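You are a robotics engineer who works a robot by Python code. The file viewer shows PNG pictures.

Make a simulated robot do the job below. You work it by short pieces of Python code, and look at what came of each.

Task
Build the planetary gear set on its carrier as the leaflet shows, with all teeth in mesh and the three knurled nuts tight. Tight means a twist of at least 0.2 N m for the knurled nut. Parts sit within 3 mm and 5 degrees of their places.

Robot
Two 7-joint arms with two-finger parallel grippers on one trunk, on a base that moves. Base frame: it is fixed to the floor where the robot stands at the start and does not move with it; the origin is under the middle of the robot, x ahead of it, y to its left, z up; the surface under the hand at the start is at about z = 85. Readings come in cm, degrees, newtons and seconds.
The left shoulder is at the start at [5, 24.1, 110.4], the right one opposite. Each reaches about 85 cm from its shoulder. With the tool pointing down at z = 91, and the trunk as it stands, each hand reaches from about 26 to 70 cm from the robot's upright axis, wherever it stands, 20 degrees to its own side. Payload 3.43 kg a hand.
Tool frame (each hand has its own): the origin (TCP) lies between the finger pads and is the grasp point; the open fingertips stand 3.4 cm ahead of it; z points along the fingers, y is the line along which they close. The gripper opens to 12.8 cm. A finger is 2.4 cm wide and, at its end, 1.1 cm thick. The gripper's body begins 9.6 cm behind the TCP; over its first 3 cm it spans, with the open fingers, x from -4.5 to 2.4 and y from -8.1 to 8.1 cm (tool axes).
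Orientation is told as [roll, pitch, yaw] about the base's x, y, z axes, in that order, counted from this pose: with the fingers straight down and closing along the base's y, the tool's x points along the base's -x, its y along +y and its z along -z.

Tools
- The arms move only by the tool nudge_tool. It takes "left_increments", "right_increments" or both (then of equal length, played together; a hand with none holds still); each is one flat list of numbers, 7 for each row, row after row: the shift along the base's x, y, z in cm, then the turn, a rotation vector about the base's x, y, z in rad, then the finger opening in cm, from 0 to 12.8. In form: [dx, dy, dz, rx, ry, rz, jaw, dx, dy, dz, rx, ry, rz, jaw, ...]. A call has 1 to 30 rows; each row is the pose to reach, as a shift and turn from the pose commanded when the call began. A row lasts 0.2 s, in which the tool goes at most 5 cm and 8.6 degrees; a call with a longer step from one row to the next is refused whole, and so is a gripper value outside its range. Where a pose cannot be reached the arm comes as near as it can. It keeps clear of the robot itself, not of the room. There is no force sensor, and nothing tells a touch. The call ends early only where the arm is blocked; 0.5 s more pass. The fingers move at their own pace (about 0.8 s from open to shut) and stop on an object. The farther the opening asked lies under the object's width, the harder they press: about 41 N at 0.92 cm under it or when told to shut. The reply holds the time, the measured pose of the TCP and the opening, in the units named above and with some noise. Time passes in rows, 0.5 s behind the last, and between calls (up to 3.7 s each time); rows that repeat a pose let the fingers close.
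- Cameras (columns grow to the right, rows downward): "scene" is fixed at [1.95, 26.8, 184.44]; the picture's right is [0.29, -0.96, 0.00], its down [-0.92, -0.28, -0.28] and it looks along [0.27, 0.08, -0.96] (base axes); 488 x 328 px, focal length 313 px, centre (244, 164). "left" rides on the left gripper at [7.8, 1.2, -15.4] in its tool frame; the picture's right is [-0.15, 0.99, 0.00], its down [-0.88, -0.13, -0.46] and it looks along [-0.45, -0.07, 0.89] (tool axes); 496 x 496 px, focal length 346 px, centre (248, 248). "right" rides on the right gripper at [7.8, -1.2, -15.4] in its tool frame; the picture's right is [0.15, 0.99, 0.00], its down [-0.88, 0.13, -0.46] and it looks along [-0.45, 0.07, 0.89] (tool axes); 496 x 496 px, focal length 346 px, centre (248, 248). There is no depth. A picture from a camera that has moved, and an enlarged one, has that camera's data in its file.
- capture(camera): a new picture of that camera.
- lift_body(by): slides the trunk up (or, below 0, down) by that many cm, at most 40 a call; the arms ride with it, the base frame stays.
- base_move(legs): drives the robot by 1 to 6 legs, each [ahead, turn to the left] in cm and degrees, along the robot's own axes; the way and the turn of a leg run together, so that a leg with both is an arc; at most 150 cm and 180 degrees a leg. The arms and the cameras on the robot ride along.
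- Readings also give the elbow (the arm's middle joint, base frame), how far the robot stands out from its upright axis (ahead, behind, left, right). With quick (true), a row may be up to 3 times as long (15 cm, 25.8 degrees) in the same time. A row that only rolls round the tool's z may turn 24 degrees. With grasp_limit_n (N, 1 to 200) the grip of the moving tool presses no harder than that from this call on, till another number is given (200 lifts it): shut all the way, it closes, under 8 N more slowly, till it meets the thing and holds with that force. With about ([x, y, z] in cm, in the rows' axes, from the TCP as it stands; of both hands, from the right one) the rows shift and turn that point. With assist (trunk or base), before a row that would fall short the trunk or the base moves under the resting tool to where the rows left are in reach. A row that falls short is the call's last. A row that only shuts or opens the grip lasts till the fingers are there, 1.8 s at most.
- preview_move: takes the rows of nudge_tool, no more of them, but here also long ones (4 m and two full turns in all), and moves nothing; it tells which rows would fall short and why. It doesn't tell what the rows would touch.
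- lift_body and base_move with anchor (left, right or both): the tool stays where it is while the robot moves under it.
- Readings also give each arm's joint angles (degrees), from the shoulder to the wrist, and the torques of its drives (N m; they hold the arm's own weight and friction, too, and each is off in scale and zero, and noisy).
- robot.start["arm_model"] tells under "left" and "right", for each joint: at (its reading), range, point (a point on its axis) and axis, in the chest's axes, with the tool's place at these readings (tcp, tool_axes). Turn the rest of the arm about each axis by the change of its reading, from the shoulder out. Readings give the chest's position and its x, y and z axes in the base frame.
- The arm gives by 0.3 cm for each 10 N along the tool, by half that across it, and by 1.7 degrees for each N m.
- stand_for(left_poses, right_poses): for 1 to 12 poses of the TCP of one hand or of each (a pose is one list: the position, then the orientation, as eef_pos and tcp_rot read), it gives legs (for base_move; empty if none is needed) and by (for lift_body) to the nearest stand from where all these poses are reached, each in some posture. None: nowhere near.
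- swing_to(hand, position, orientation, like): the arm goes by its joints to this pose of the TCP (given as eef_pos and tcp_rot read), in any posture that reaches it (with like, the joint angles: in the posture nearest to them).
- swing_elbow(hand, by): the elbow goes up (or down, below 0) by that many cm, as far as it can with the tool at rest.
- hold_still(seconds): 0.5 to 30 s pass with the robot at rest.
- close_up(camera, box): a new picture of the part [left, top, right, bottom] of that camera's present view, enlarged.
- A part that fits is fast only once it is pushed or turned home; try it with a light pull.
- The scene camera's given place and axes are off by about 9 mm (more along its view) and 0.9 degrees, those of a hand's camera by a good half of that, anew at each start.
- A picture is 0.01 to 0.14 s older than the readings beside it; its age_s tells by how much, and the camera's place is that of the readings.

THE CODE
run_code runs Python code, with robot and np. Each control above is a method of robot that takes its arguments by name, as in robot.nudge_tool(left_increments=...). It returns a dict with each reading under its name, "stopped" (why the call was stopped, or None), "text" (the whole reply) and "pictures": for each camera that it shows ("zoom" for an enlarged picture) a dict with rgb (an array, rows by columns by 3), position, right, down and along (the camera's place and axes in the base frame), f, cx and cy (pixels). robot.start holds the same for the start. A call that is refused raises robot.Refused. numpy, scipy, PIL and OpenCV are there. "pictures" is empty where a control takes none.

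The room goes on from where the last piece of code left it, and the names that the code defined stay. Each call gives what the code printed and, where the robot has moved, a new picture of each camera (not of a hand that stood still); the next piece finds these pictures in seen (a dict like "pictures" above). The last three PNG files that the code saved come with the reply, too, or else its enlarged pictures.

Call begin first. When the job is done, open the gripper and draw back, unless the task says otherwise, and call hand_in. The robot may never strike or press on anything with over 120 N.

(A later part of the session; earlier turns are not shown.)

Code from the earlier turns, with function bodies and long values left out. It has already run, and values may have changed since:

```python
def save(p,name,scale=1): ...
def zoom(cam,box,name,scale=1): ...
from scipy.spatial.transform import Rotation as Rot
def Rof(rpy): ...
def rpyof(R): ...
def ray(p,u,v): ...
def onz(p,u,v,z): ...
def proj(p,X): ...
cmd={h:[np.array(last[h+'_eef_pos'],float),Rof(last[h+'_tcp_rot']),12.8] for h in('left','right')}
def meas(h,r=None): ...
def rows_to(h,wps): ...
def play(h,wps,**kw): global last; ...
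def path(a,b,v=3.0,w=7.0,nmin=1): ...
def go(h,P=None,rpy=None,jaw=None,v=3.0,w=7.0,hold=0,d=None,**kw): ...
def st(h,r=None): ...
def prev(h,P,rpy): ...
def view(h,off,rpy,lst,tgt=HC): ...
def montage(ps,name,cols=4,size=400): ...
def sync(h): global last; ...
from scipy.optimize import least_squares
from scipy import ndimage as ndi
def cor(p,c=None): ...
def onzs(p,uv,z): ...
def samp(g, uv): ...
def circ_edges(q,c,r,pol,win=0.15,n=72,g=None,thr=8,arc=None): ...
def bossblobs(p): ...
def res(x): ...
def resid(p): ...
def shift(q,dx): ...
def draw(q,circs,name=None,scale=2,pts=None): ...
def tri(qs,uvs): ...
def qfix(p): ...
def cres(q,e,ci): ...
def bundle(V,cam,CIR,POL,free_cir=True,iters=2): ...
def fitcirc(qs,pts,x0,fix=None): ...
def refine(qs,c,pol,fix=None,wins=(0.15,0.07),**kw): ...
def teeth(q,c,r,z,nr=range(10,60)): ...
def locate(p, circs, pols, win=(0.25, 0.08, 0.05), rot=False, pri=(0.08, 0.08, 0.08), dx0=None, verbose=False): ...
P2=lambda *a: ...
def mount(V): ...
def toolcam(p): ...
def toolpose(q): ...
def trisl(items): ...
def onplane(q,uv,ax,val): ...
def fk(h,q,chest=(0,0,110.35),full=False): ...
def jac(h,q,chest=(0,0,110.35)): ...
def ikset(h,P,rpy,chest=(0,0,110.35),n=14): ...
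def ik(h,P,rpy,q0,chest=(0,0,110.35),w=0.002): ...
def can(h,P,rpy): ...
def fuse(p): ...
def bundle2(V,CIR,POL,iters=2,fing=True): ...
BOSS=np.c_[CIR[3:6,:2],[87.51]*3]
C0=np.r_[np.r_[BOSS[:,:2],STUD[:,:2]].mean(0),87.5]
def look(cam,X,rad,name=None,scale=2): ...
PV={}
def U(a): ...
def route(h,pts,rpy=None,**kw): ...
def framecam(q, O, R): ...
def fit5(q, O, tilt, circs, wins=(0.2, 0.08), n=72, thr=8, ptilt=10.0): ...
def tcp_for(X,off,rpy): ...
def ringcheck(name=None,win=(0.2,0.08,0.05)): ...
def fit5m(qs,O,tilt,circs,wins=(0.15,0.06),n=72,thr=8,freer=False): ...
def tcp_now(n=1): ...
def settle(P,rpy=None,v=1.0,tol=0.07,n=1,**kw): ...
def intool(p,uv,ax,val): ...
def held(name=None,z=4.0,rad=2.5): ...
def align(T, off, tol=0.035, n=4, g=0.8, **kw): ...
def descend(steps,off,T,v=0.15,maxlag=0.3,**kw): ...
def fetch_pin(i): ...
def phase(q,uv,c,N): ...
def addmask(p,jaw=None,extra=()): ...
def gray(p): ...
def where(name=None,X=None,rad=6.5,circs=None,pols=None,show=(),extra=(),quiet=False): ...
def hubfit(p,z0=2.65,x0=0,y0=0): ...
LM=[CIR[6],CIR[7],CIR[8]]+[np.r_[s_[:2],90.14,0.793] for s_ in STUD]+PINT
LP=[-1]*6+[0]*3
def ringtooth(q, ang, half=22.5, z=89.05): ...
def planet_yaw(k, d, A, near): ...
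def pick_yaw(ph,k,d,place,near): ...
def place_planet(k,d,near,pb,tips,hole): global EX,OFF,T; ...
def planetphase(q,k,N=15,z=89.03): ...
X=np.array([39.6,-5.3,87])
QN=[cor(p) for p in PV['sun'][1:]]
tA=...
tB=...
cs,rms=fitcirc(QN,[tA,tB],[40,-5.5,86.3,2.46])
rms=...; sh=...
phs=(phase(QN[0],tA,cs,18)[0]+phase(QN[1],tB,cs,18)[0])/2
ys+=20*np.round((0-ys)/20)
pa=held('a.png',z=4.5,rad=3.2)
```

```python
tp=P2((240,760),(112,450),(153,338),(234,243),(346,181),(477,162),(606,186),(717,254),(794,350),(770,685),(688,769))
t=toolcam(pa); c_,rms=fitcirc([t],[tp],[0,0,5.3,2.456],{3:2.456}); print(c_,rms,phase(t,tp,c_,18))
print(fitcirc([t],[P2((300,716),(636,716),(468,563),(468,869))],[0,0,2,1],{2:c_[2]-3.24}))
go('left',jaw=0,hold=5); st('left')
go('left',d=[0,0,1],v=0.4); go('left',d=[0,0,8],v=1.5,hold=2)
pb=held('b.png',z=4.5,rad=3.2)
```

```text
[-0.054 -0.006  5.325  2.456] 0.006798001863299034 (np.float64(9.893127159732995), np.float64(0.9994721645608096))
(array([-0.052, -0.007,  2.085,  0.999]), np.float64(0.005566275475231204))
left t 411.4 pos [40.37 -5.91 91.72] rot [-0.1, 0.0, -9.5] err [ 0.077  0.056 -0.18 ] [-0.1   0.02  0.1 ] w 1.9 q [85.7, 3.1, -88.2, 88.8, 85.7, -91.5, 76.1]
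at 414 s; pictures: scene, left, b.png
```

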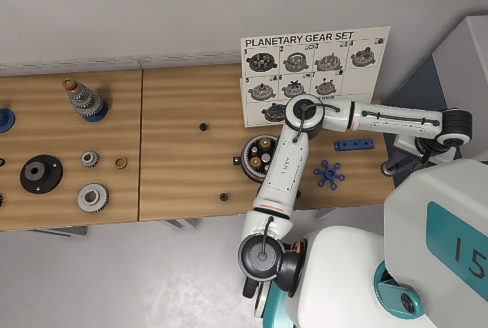

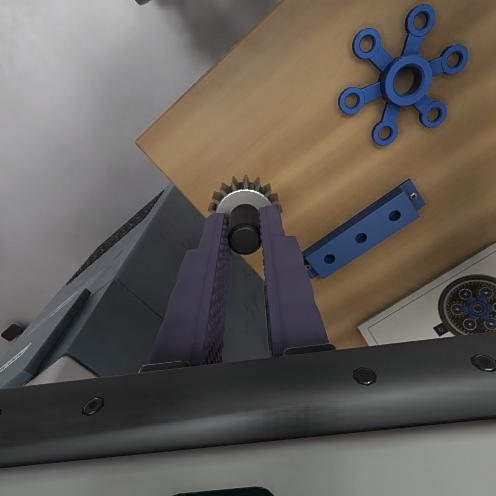

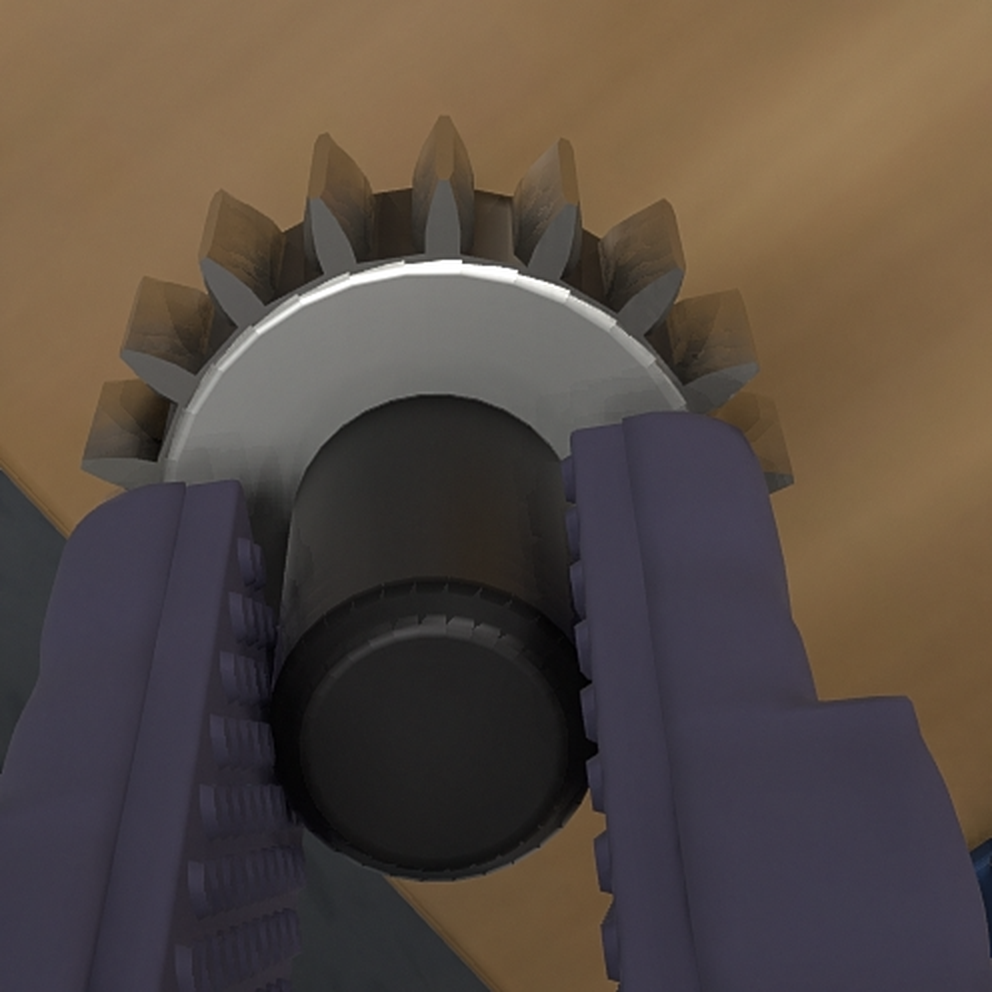

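```python
tp=P2((83,466),(122,353),(203,260),(314,199),(444,181),(571,205),(681,271),(756,366),(793,483))
t=toolcam(pb); c_,rms=fitcirc([t],[tp],[0,0,5.3,2.456],{3:2.456}); print(c_,rms,phase(t,tp,c_,18))
c_,rms=fitcirc([t],[tp],[0,0,5.3,2.456],{3:2.456,2:5.325}); A=phase(t,tp,c_,18)[0]; print(c_,rms,A)
print(fitcirc([t],[P2((272,728),(434,577),(434,882))],[0,0,2,1],{2:2.085,3:1.0}))
yaw=11.5-180+A; yaw+=20*np.round((21.3-yaw)/20); print(yaw)
OFF=np.r_[c_[:2],6.9]; EX=[(*c_[:2],2.55,5.25,6.95),(*c_[:2],1.05,1.8,5.3)]
route('left',[[37,10,101],[C0[0],C0[1],100.5]],[0,0,yaw],v=2)
T=np.r_[C0[:2],91.2]
go('left',T-cmd['left'][1]@OFF,v=0.8,hold=3)
q,Pt,Rt=align(T,OFF,n=2,g=0.6,tol=0.06,extra=EX)
T[2]=89.4; go('left',d=[0,0,-1.8],v=0.4,hold=2)
q,Pt,Rt=align(T,OFF,n=3,g=0.6,tol=0.04,extra=EX,name='a.png'); pc=held('b.png',z=6,rad=3.8)
```

```text
[-0.068 -0.013  5.355  2.456] 0.005264427679875532 (np.float64(9.949737421393964), np.float64(0.9966913419058233))
[-0.061 -0.012  5.325  2.456] 0.005585461015350825 9.951144146046191
(array([-0.065,  0.014,  2.085,  1.   ]), np.float64(0.00732415073811399))
21.451144146046204
true tcp [35.41  29.587 98.01 ] -cmd [-0.034  0.078 -0.09 ] rpy [-0.11  0.12 21.2 ] dx [ 0.075  0.009 -0.048]
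   err [ 0.042 -0.06   0.09 ]
true tcp [35.439 29.508 98.173] -cmd [-0.03   0.036  0.02 ] rpy [-0.07  0.1  21.23] dx [ 0.024  0.035 -0.026]
   err [ 0.013  0.013 -0.073]
true tcp [35.419 29.377 96.237] -cmd [-0.05  -0.096 -0.117] rpy [-0.09  0.1  21.2 ] dx [-0.005  0.032  0.006]
   err [0.032 0.147 0.063]
true tcp [35.496 29.514 96.365] -cmd [ 0.008 -0.047 -0.027] rpy [-0.07  0.1  21.26] dx [-0.007  0.031 -0.02 ]
   err [-0.044  0.008 -0.065]
true tcp [35.491 29.503 96.365] -cmd [ 0.03  -0.063  0.012] rpy [-0.07  0.11 21.23] dx [-0.008  0.033 -0.013]
   err [-0.038  0.018 -0.065]
true tcp [35.501 29.508 96.266] -cmd [ 0.062 -0.068 -0.048] rpy [-0.07  0.11 21.24] dx [ 0.035  0.152 -0.043]
   err [-0.048  0.013  0.034]
at 425 s; pictures: scene, left, a.png, b.png
```

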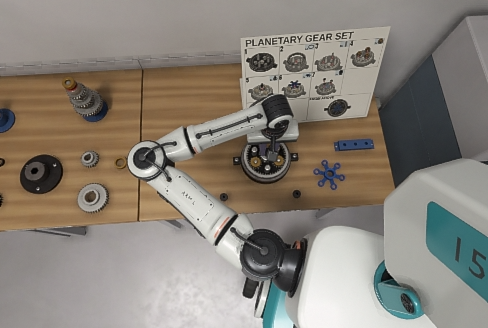

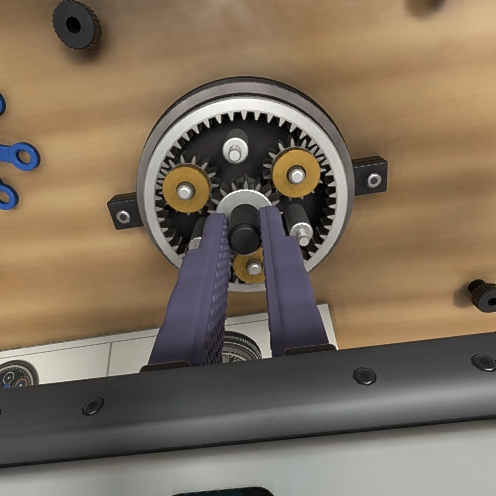

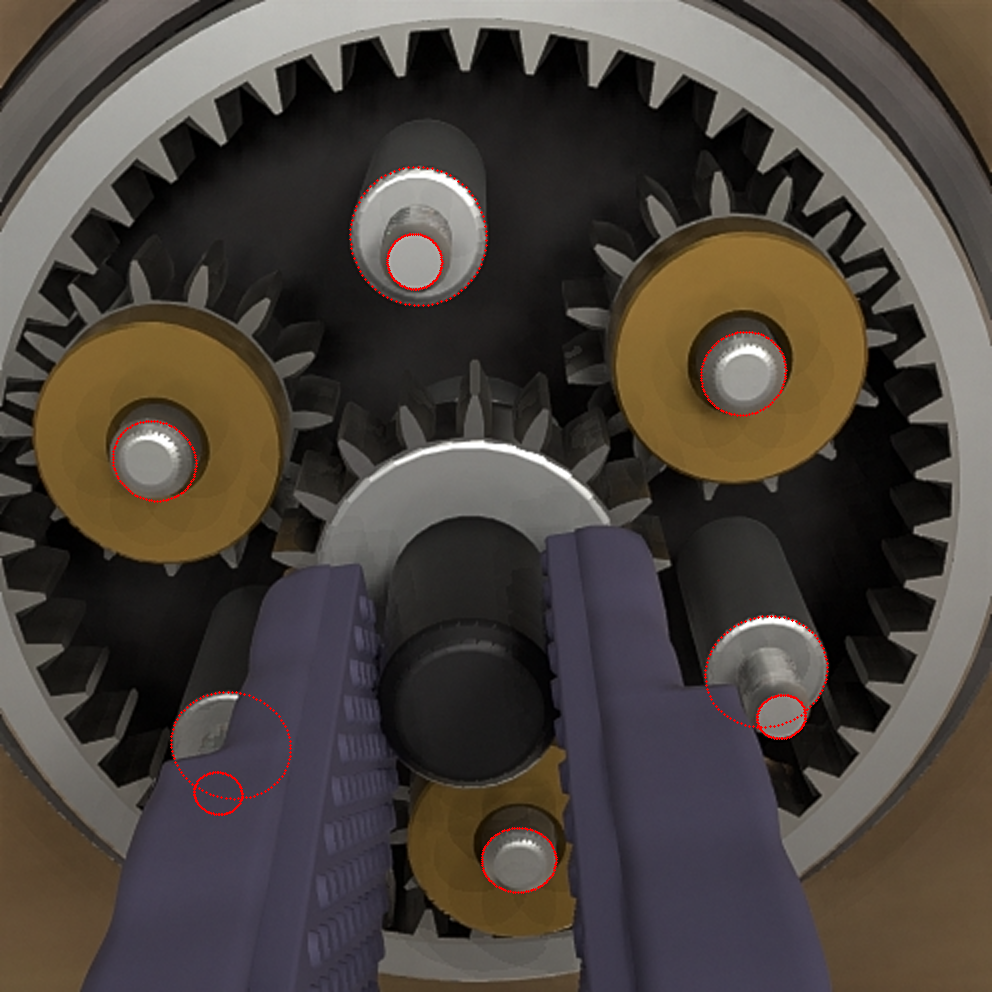

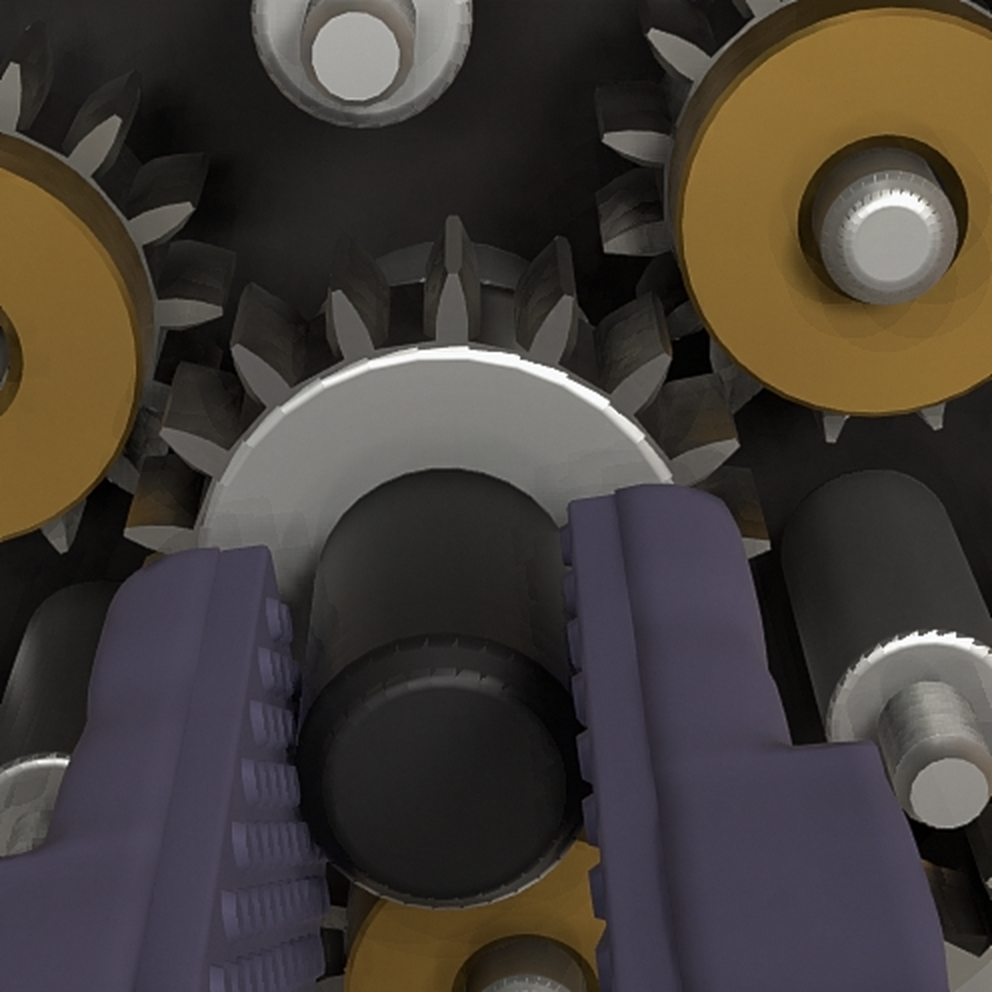

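```python
q,Pt,Rt=descend([0.35,0.25,0.3,0.4,0.35,0.2,0.15,0.15,0.12],OFF,T,maxlag=0.27,extra=EX,quiet=True); pc=held('b.png',z=6,rad=3.8)
```

```text
point [-0.017  0.07  89.017] lag 0.003 tq [8.02, 0.78, 5.58, -0.24, -0.06, -0.03, 0.0] w 1.9
   point [-0.029  0.052 88.766] lag 0.001 tq [8.36, 1.78, 5.74, -0.49, 0.0, -0.07, -0.04] w 1.9
   point [-0.026  0.106 88.471] lag 0.007 tq [7.89, 1.79, 5.76, -0.25, -0.11, -0.27, -0.06] w 1.9
   point [ 0.021  0.013 88.081] lag 0.017 tq [8.34, 1.52, 5.5, -0.22, 0.02, -0.05, -0.02] w 1.9
   point [-0.027  0.079 87.745] lag 0.031 tq [8.15, 0.88, 5.47, -0.62, -0.09, -0.18, 0.01] w 1.9
   point [-0.057  0.02  87.505] lag -0.010 tq [8.13, 0.75, 5.79, -0.5, 0.11, -0.16, -0.1] w 1.9
   point [-0.059  0.077 87.452] lag 0.087 tq [7.11, 1.91, 5.34, -0.22, -0.16, -0.17, -0.05] w 1.9
   point [-0.062  0.1   87.455] lag 0.241 tq [6.97, 1.53, 4.54, -0.14, 0.03, -0.05, -0.03] w 1.9
   point [-0.061  0.102 87.45 ] lag 0.355 tq [5.75, 0.74, 3.2, -0.72, -0.06, 0.02, 0.01] w 1.9
at 432 s; pictures: scene, left, b.png
```

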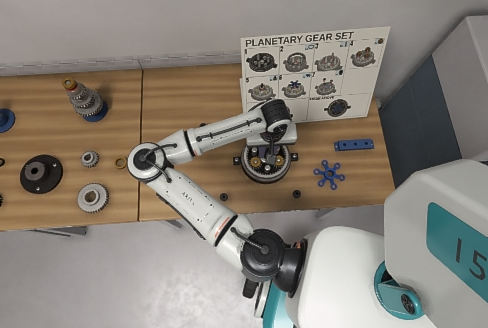

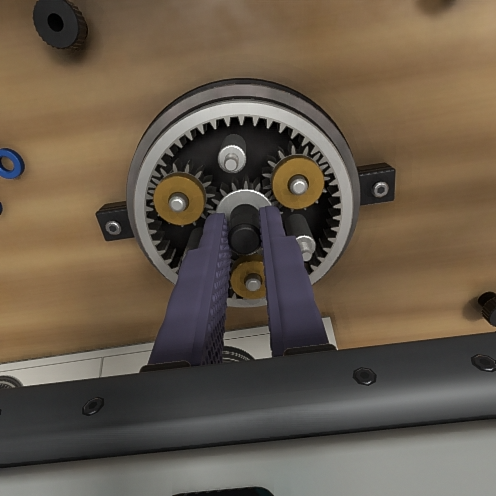

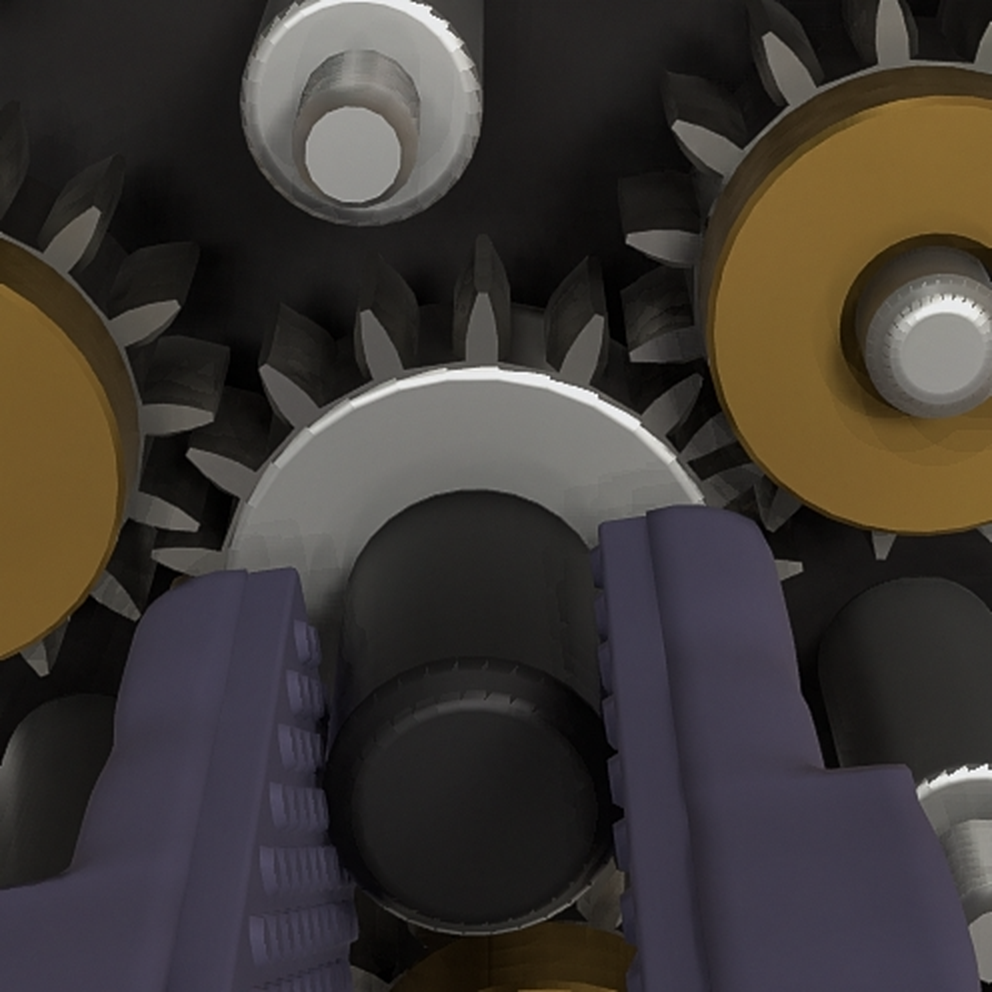

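```python
go('left',d=[0,0,0.33],v=0.2,hold=2)
T[2]=87.45
for i in range(4):
    q,Pt,Rt=where(extra=EX,quiet=True); e=T-(Pt+Rt@OFF); print(e)
    if np.linalg.norm(e[:2])<0.04: break
    go('left',d=np.r_[e[:2]*0.7,0],hold=3)
go('left',jaw=3.2,hold=4); go('left',d=[0,0,5],v=1); go('left',np.r_[C0[:2]+[2.5,0],100],[0,14,0],jaw=12.8,hold=3,w=8)
q,Pt,Rt=where(rad=6.8); save(q,'a.png',2); QT=q
print(refine([q],np.r_[C0[:2],92.3,1.0],1,fix={2:92.3},wins=(0.15,0.06)),C0)
```

```text
[ 0.058 -0.1    0.001]
[ 0.04  -0.041  0.004]
[ 0.04  -0.027 -0.004]
[ 0.015  0.06  -0.011]
true tcp [37.908 29.479 99.906] -cmd [-0.097 -0.04  -0.094] rpy [ 0.21 14.06  0.22] dx [ 0.036 -0.009 -0.013]
(array([35.478, 29.505, 92.3  ,  1.018]), np.float64(0.03573190166330634), [70]) [35.505 29.52  87.5  ]
at 441 s; pictures: scene, left, a.png
```

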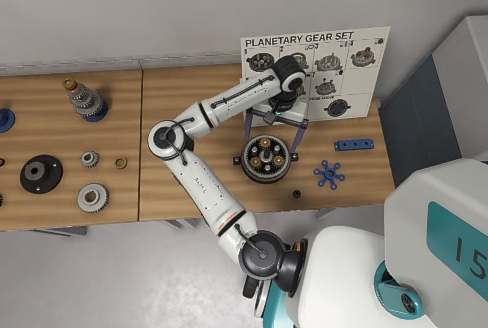

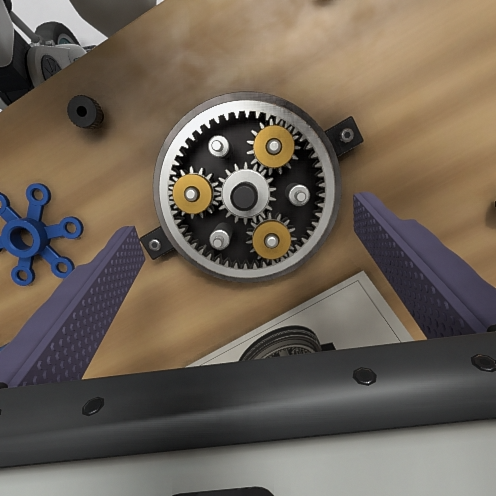

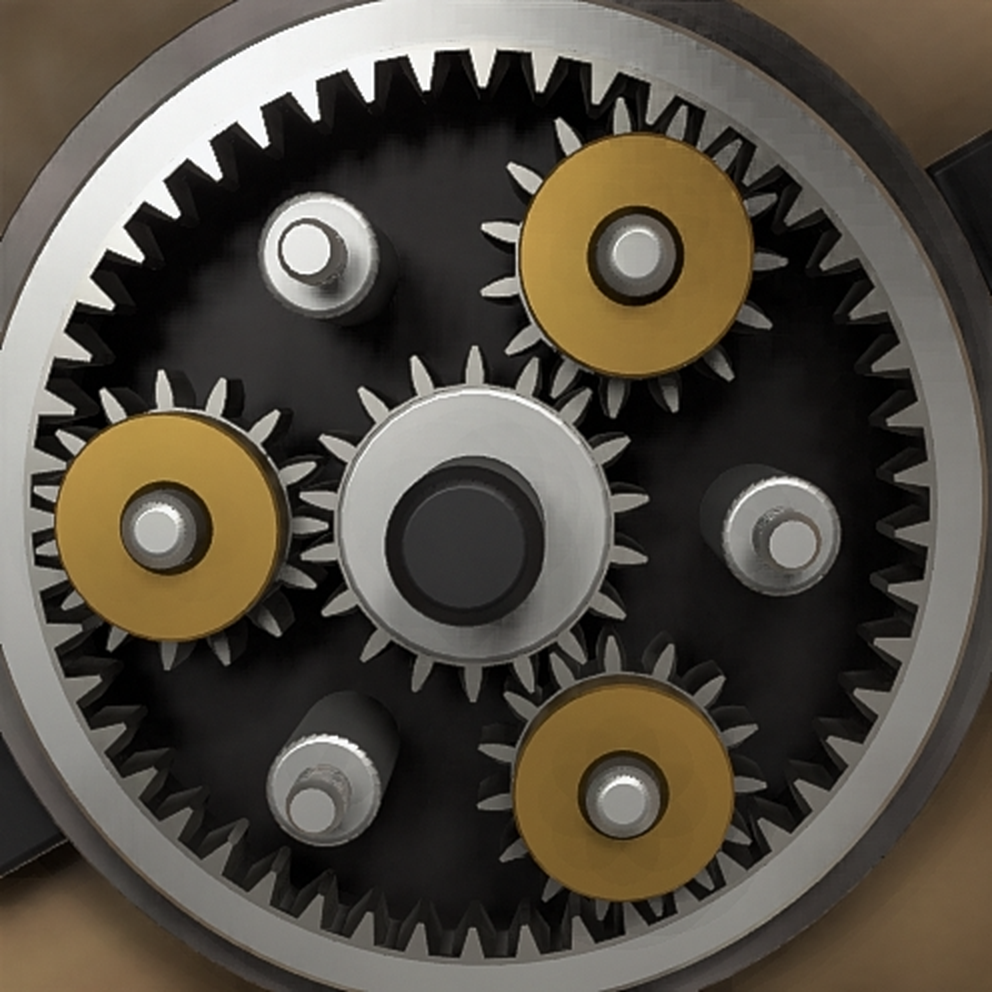

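```python
X=np.array([36.5,8.7,85.8])
route('left',[[34.5,8.5,99]],[0,0,0],hold=3); st('left'); PV['spider'].append(look('left',X,5.7,'a.png'))
route('left',[[36.5,10.5,98]],[0,0,-100],hold=3,w=8); st('left'); PV['spider'].append(look('left',X,5.7,'b.png'))
```

```text
left t 443.4 pos [34.27  8.22 99.14] rot [0.2, 0.0, -0.1] err [-0.23 -0.28  0.14] [ 0.2 -0.  -0.1] w 12.81 q [90.9, 30.1, -80.3, 120.6, 95.8, -98.5, 90.9]
left t 446.7 pos [36.47 10.48 98.11] rot [0.0, 0.1, -100.1] err [-0.03 -0.02  0.11] [ 0.1  -0.02 -0.1 ] w 12.81 q [87.2, 33.7, -78.4, 118.5, 92.8, -100.0, -15.2]
at 447 s; pictures: scene, left, a.png, b.png
```

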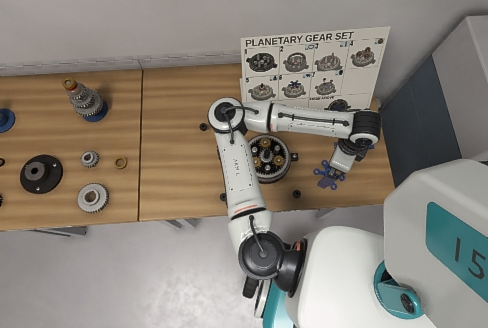

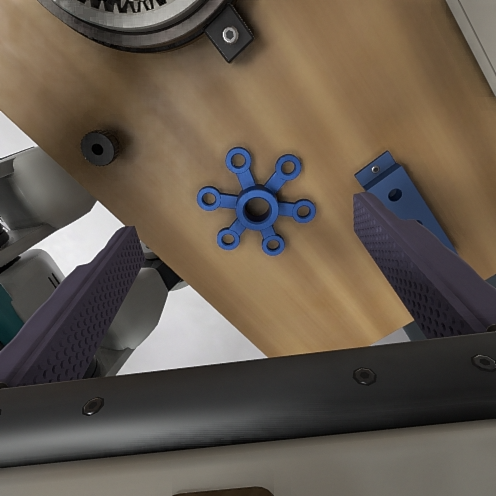

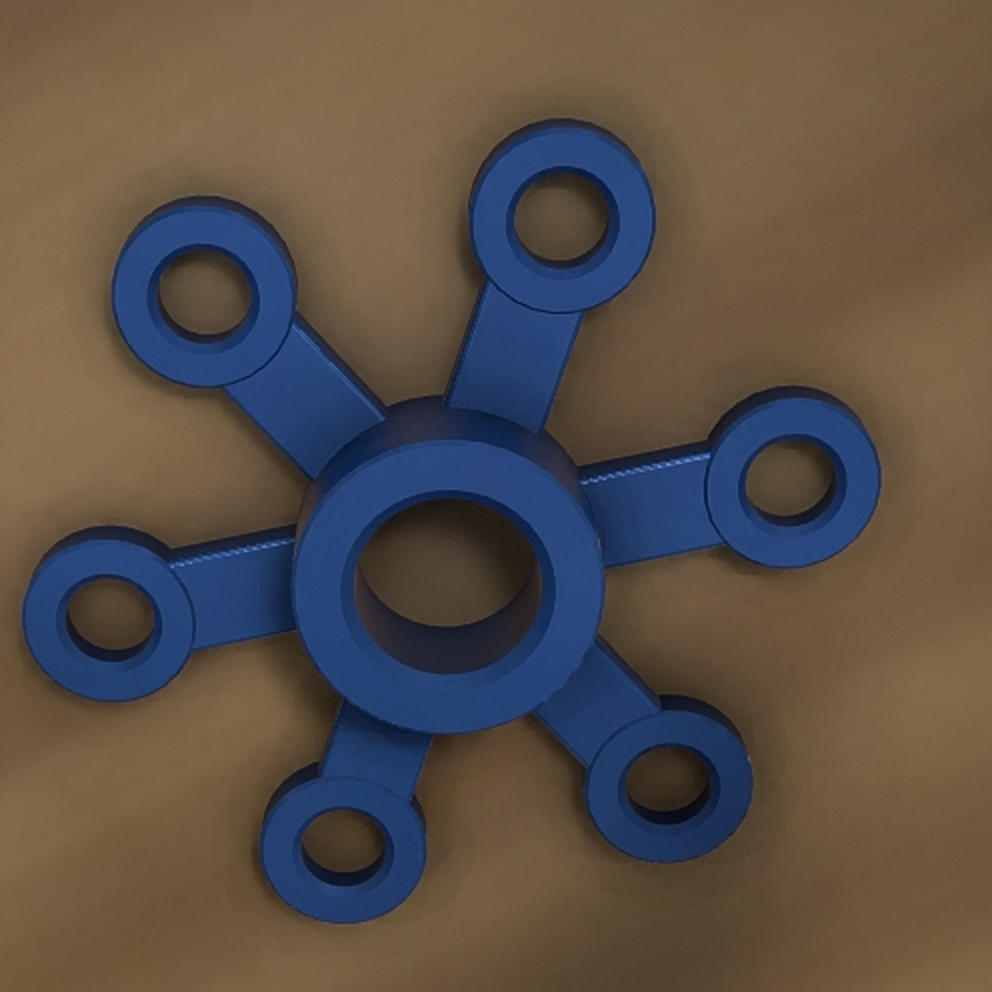

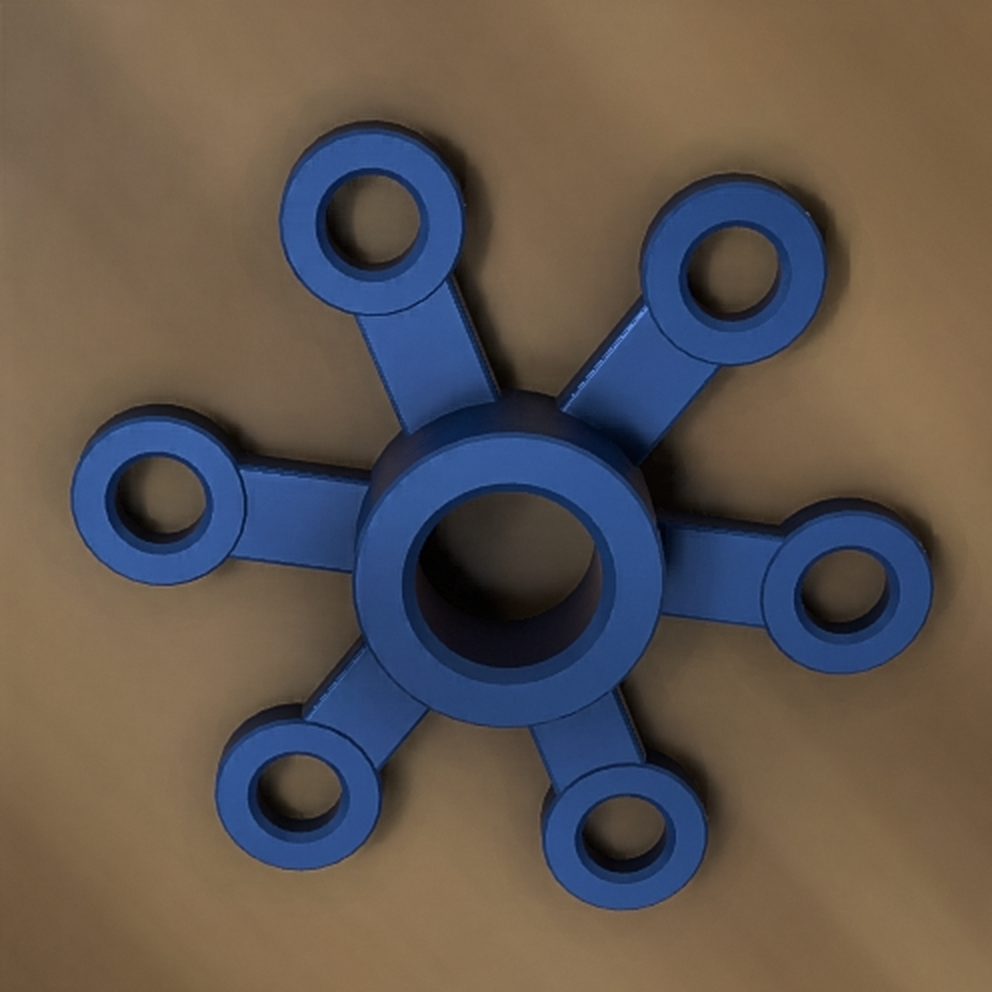

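```python
QN=[cor(p) for p in PV['spider'][1:]]
hub,rms=fitcirc(QN,[P2((341,588),(556,588),(448,490),(448,689)),P2((402,586),(616,586),(510,482),(510,685))],[36.5,8.7,86.7,1.2]); print('hub hole top',hub,rms)
print('hub outer',fitcirc(QN,[P2((295,585),(602,585),(448,441),(448,732)),P2((356,583),(662,583),(510,437),(510,726))],[36.5,8.7,86.7,1.7]))
eA=P2((563,220),(793,483),(668,787),(343,850),(108,619),(204,298)); eB=P2((373,223),(735,275),(846,592),(625,837),(298,796),(159,501))
XA=onzs(QN[0],eA,85.4); XB=onzs(QN[1],eB,85.4); EY=[]
for i in range(6):
    j=np.argmin(np.linalg.norm(XB-XA[i],axis=1)); X=tri(QN,[eA[i],eB[j]])
    rs=[]
    for q in QN:
        X0=onzs(q,eA[i] if q is QN[0] else eB[j],85.4)[0]
        g=np.asarray(q['rgb']).astype(float); g=g[...,2]
        E=circ_edges(q,X0,0.65,1,win=0.04,g=g,thr=4); a,_=fitcirc([q],[E],[*X0,.65],{2:85.4})
        g2=np.asarray(q['rgb']).astype(float); g2=g2[...,2]-g2[...,0]
        E=circ_edges(q,X0,0.55,1,win=0.08,g=g2,thr=4); rs.append((round(a[3],3),np.round(np.percentile(np.linalg.norm(onzs(q,E,85.3)[:,:2]-X0[:2],axis=1),50),3)))
    EY.append(X); print(X,'r',np.linalg.norm(X[:2]-hub[:2]).round(3),'ang',np.degrees(np.arctan2(X[1]-hub[1],X[0]-hub[0])).round(2),rs)
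EY=np.array(EY); print(EY.mean(0))
print('hole bottom',fitcirc(QN,[P2((448,627)),P2((520,620))],[0,0,85,0],{0:hub[0],1:hub[1],3:1.04}))
```

```text
hub hole top [36.795  8.295 86.485  1.233] 0.0262658079105228
hub outer (array([36.792,  8.293, 86.47 ,  1.767]), np.float64(0.0234783851482))
[33.08  10.168 85.221] r 4.16 ang 153.25 [(np.float64(0.641), np.float64(0.535)), (np.float64(0.64), np.float64(0.54))]
[36.563 12.445 85.215] r 4.157 ang 93.19 [(np.float64(0.642), np.float64(0.541)), (np.float64(0.64), np.float64(0.532))]
[40.274 10.558 85.198] r 4.151 ang 33.04 [(np.float64(0.642), np.float64(0.537)), (np.float64(0.639), np.float64(0.532))]
[40.512  6.418 85.194] r 4.164 ang -26.79 [(np.float64(0.641), np.float64(0.536)), (np.float64(0.643), np.float64(0.533))]
[37.02   4.12  85.178] r 4.181 ang -86.9 [(np.float64(0.641), np.float64(0.539)), (np.float64(0.64), np.float64(0.537))]
[33.32   6.025 85.273] r 4.151 ang -146.84 [(np.float64(0.64), np.float64(0.535)), (np.float64(0.64), np.float64(0.54))]
[36.795  8.289 85.213]
hole bottom (array([36.795,  8.295, 84.977,  1.04 ]), np.float64(0.028868864278676912))
at 447 s; pictures: none, as the robot has not moved
```

```python
SP=np.array([36.79,8.29]); ysp=33.16
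route('left',[[SP[0],SP[1],96]],[0,0,ysp],jaw=5.2,w=8)
settle([SP[0],SP[1],91.5]); settle([SP[0],SP[1],89.15],v=0.6); st('left')
pa=held('a.png',z=3.5,rad=5.8)
def blue(q):
    rgb=np.asarray(q['rgb']).astype(float); g=rgb[...,2].copy()
    if 'mask' in q: g[q['mask']]=np.nan
    return g
def spiderfit(t,x0,wins=(0.15,0.06,0.04),tilt=True):
    # x: centre xyz of the eyes' top plane, angle, tilts; frame z may be up or down (sgn)
    x=np.array(x0,float); g=blue(t); sg=1 if t['position'][2]>x[2] else -1
    def fr(x): return framecam(t,x[:3],Rot.from_rotvec(np.radians([x[4],x[5],0])).as_matrix()@Rot.from_rotvec([0,0,np.radians(x[3])]).as_matrix())
    cs=[np.r_[4.125*U(60*k)[:2],0,0.635] for k in range(6)]+[np.array([0,0,sg*1.26,1.222])]
    for w in wins:
        E=[(c,circ_edges(fr(x),c[:3],c[3],1,win=w,g=g,thr=4,n=36)) for c in cs]; E=[(c,e) for c,e in E if len(e)>5]
        s=least_squares(lambda x:np.r_[np.concatenate([cres(fr(x),e,c) for c,e in E]),x[4:]*(0.002 if tilt else 1)],x,loss='cauchy',f_scale=0.015); x=s.x
    spiderfit.cam=fr(x); spiderfit.cs=cs; spiderfit.pts=np.concatenate([e for c,e in E])
    return x,np.median(abs(s.fun)),[len(e) for c,e in E]
r_=spiderfit(toolcam(addmask(pa)),[0,0,3.75,0,0,0]); print(r_); draw(spiderfit.cam,spiderfit.cs,'a.png',pts=spiderfit.pts)
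```

```text
settled err [-0.083 -0.06   0.048] tilt [-0.2  -0.04 33.15]
settled err [ 0.068  0.04  -0.005] tilt [-0.19  0.02 33.22]
left t 455.7 pos [36.86  8.29 89.14] rot [-0.2, 0.0, 33.2] err [ 0.152 -0.079 -0.035] [-0.17 -0.11  0.04] w 5.22 q [80.3, 30.4, -87.8, 116.0, 81.1, -91.0, 118.5]
(array([-0.035,  0.107,  3.758, -0.075, -0.412,  2.192]), np.float64(0.00724658576755317), [30, 28, 23, 25, 36])
at 456 s; pictures: scene, left, a.png
```

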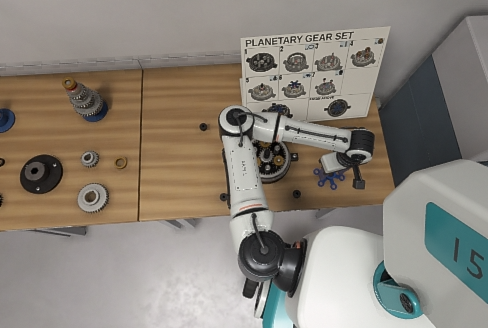

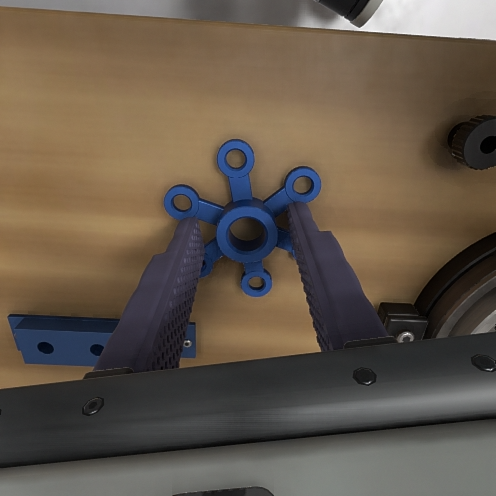

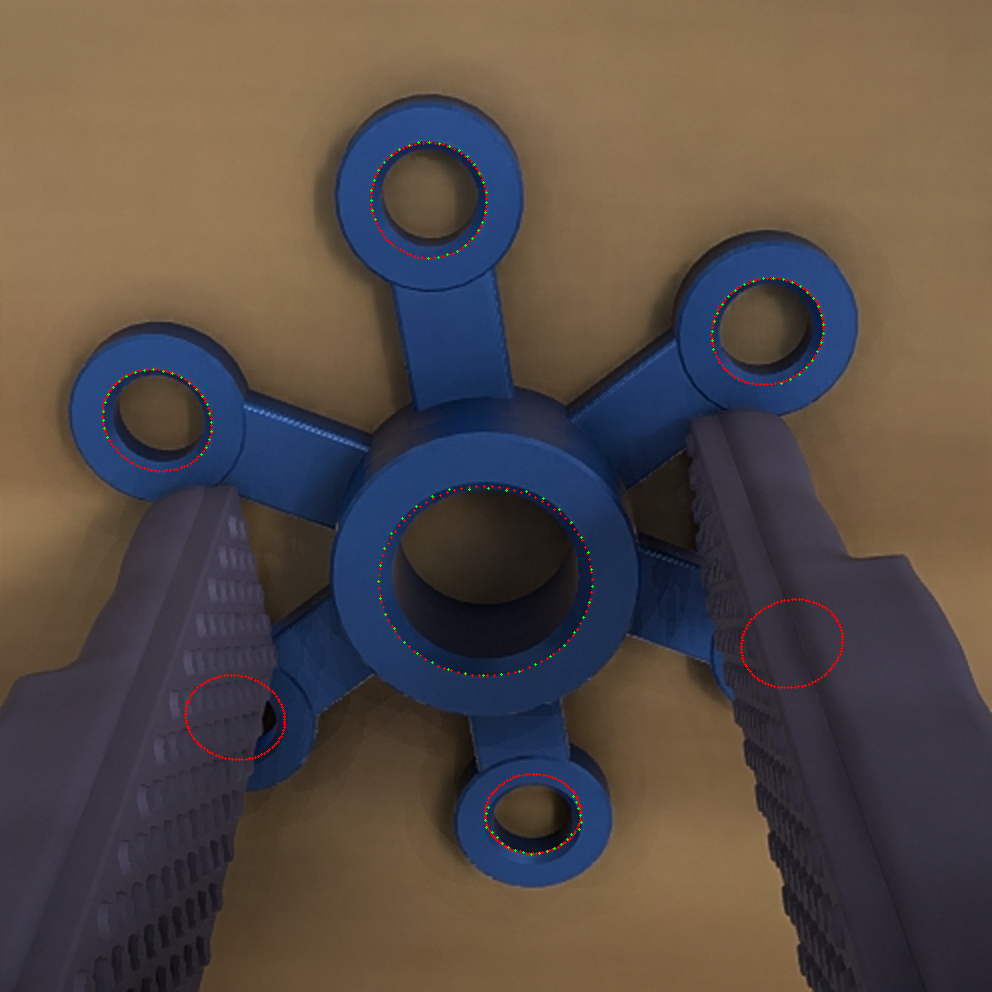

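```python
r0=spiderfit(toolcam(addmask(pa)),[0,0.1,3.75,0,0,0],tilt=False,wins=(0.08,0.05,0.03)); print(r0)
go('left',d=cmd['left'][1]@np.array([0,0.07,0]),hold=2)
go('left',jaw=0,hold=5); st('left')
go('left',d=[0,0,1],v=0.4); go('left',d=[0,0,8],v=1.5,hold=2)
pb=held(z=3.5,rad=5.8)
for tl in (False,True):
    r_=spiderfit(toolcam(addmask(pb)),[r0[0][0],0,r0[0][2],0,0,0],tilt=tl,wins=(0.08,0.05,0.03)); print(r_)
    if not tl: rS=r_[0]; draw(spiderfit.cam,spiderfit.cs,'a.png',pts=spiderfit.pts)
```

```text
(array([-0.05 ,  0.105,  3.7  , -0.034, -0.003, -0.003]), np.float64(0.004106985880615484), [30, 28, 30, 25, 36])
left t 458.2 pos [36.7   8.37 89.19] rot [-0.2, 0.0, 33.2] err [ 0.031 -0.058  0.015] [-0.17 -0.11  0.04] w 3.5 q [80.2, 30.6, -87.8, 116.3, 81.1, -91.0, 118.7]
(array([-0.12 , -0.011,  3.702, -0.021, -0.002,  0.001]), np.float64(0.007372766383423507), [36, 32, 31, 33, 35])
(array([-0.119, -0.011,  3.7  , -0.035, -0.126,  0.049]), np.float64(0.004827118698290889), [36, 33, 31, 33, 35])
at 461 s; pictures: scene, left, a.png
```

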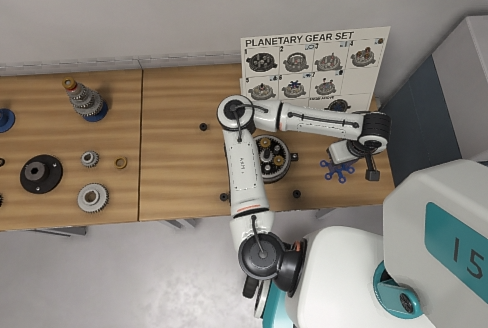

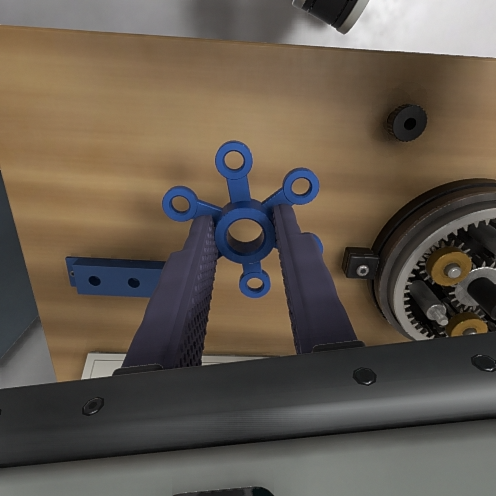

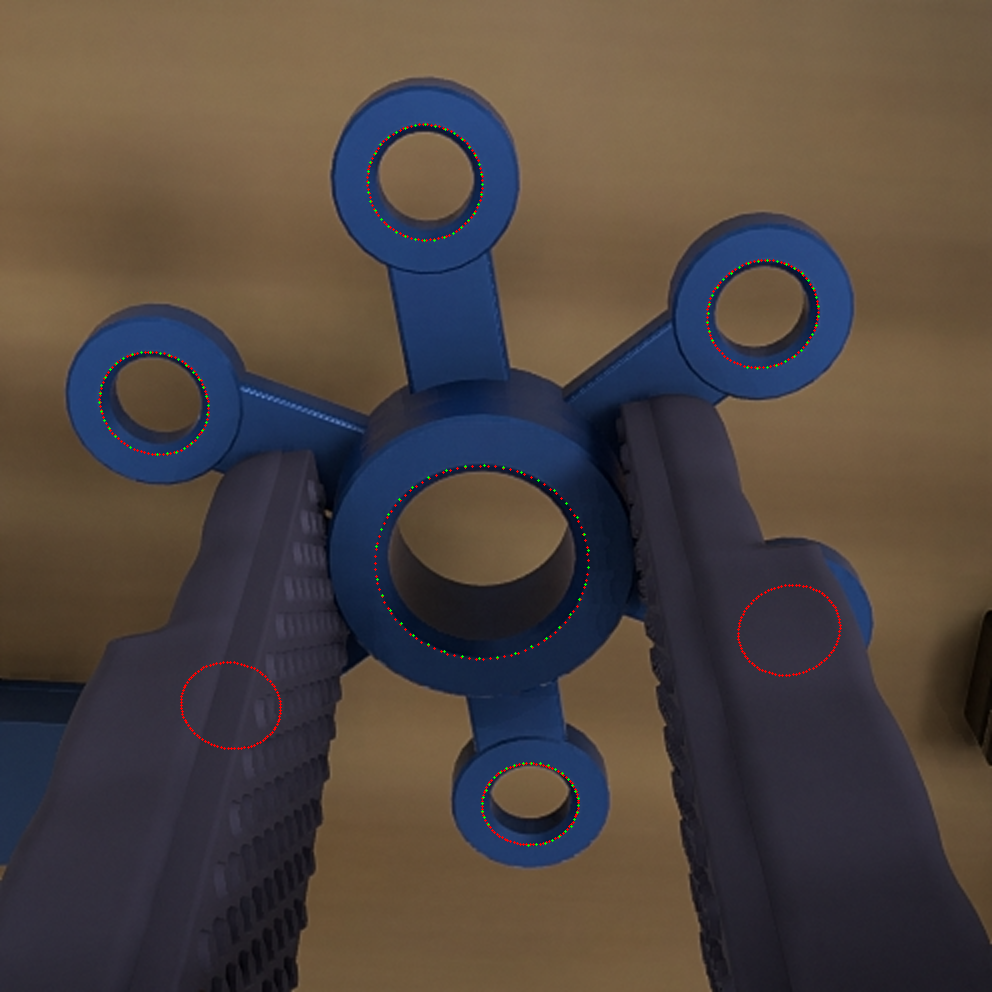

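```python
_addmask=addmask
def addmask(p,jaw=None,extra=(),bluemask=False):
    p=_addmask(p,jaw,extra)
    if bluemask:
        rgb=np.asarray(p['rgb']).astype(float); b=(rgb[...,2]-rgb[...,0]>12)&(rgb[...,2]>1.35*rgb[...,0])
        p['mask']=p['mask']|ndi.binary_dilation(b,iterations=2)
    return p
HUBS=[refine([QT],np.r_[BOSS[k,:2],90.0,1.5],-1,fix={2:90.0},wins=(0.08,0.05))[0] for k in range(3)]; print(HUBS)
def where(name=None,X=None,rad=6.5,circs=None,pols=None,show=(),extra=(),quiet=False,bm=False):
    circs=LM if circs is None else circs; pols=LP if pols is None else pols
    p=addmask(look('left',C0+[0,0,1.5] if X is None else X,rad),extra=extra,bluemask=bm); q=locate(p,circs,pols,win=(0.2,0.08,0.04),verbose=not quiet); Pt,Rt=toolpose(q)
    if not quiet: print('true tcp',Pt,'-cmd',Pt-cmd['left'][0],'rpy',rpyof(Rt).round(2))
    if name: draw(q,list(circs)+list(show),name)
    return q,Pt,Rt
OFF=np.array([-0.12,-0.011,4.25])
route('left',[[36,18,100],[C0[0],C0[1],100]],[0,0,21.27],v=2)
T=np.r_[C0[:2],92.9]
go('left',T-cmd['left'][1]@OFF,v=0.8,hold=3)
KW=dict(bm=True,circs=LM+HUBS,pols=LP+[-1]*3)
q,Pt,Rt=align(T,OFF,n=3,g=0.6,tol=0.05,name='a.png',**KW)
```

```text
[array([39.389, 31.051, 90.   ,  1.511]), array([34.87 , 25.392, 90.   ,  1.501]), array([32.267, 32.135, 90.   ,  1.504])]
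locate [ 0.012  0.043 -0.023] [-0.016  0.006  0.001] [15, 6, 6, 21, 17] 0.83
true tcp [35.337 29.488 96.986] -cmd [-0.052  0.002 -0.164] rpy [ 0.17  0.14 21.47]
   err [ 0.067 -0.01   0.164]
locate [0.039 0.113 0.058] [ 0.009  0.001 -0.029] [10, 13, 8, 7, 18, 20] 0.8
true tcp [35.419 29.537 97.126] -cmd [-0.01   0.056 -0.122] rpy [ 0.22  0.13 21.51]
   err [-0.015 -0.062  0.024]
locate [-0.006  0.017 -0.013] [-0.009  0.016 -0.019] [14, 8, 7, 7, 22, 18] 0.84
true tcp [35.345 29.417 97.238] -cmd [-0.075 -0.026 -0.025] rpy [ 0.14  0.12 21.48]
   err [ 0.056  0.063 -0.088]
locate [ 0.01  -0.013 -0.02 ] [-0.     0.016 -0.035] [9, 16, 8, 10, 17, 21] 0.77
true tcp [35.45  29.438 97.175] -cmd [-0.004 -0.042 -0.036] rpy [ 0.22  0.12 21.45]
   err [-0.046  0.036 -0.024]
at 468 s; pictures: scene, left, a.png
```

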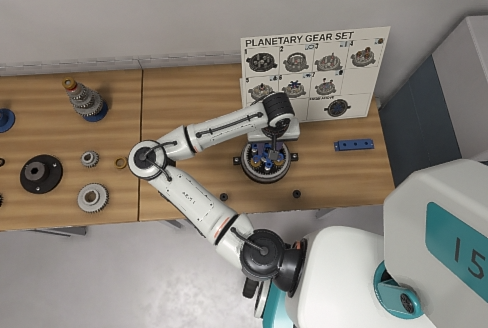

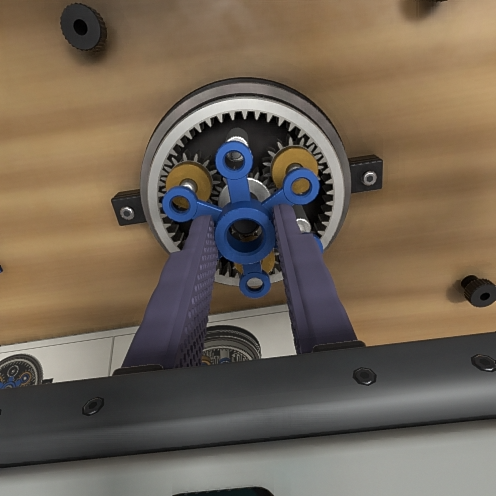

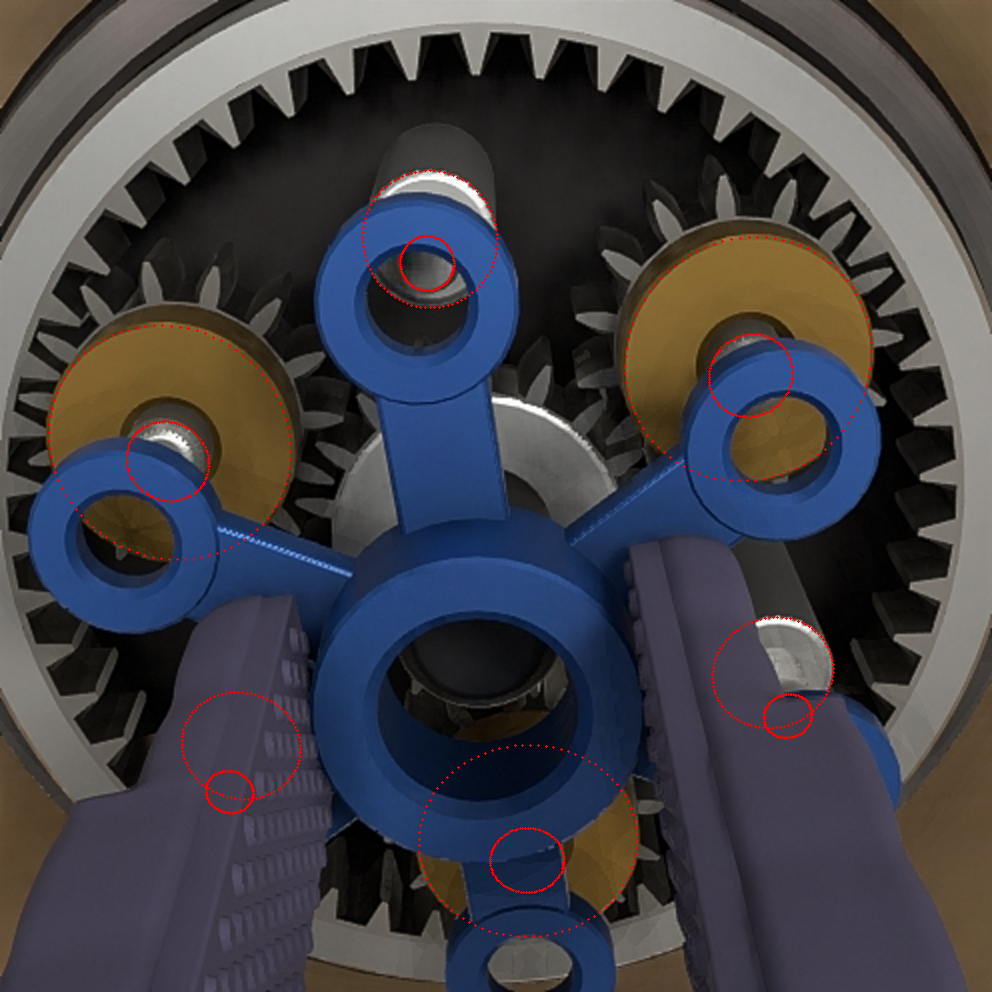

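```python
go('left',rpy=[0,0,21.1],d=[-0.02,0.02,0],hold=1)
q,Pt,Rt=descend([0.5,0.4,0.4,0.3,0.25],OFF,T,maxlag=0.22,quiet=True,**KW); print(rpyof(Rt)); pc=held('b.png',z=3.8,rad=5.5)
```

```text
point [ 0.058  0.045 92.364] lag 0.011 tq [7.47, 1.51, 5.18, -0.44, -0.03, -0.1, -0.02] w 3.5
   point [ 0.003 -0.058 92.048] lag 0.096 tq [7.33, 1.91, 5.21, -0.68, -0.14, 0.0, -0.04] w 3.5
   point [ 0.013  0.028 91.547] lag -0.006 tq [7.3, 1.89, 5.13, -0.43, 0.02, -0.2, -0.06] w 3.5
   point [-0.014  0.012 91.376] lag 0.123 tq [7.05, 0.98, 4.98, -0.31, -0.04, -0.16, -0.02] w 3.5
   point [ 0.003  0.07  91.112] lag 0.109 tq [7.11, 1.01, 4.92, -0.61, -0.11, -0.14, -0.03] w 3.5
[ 0.107  0.046 20.928]
at 473 s; pictures: scene, left, b.png
```

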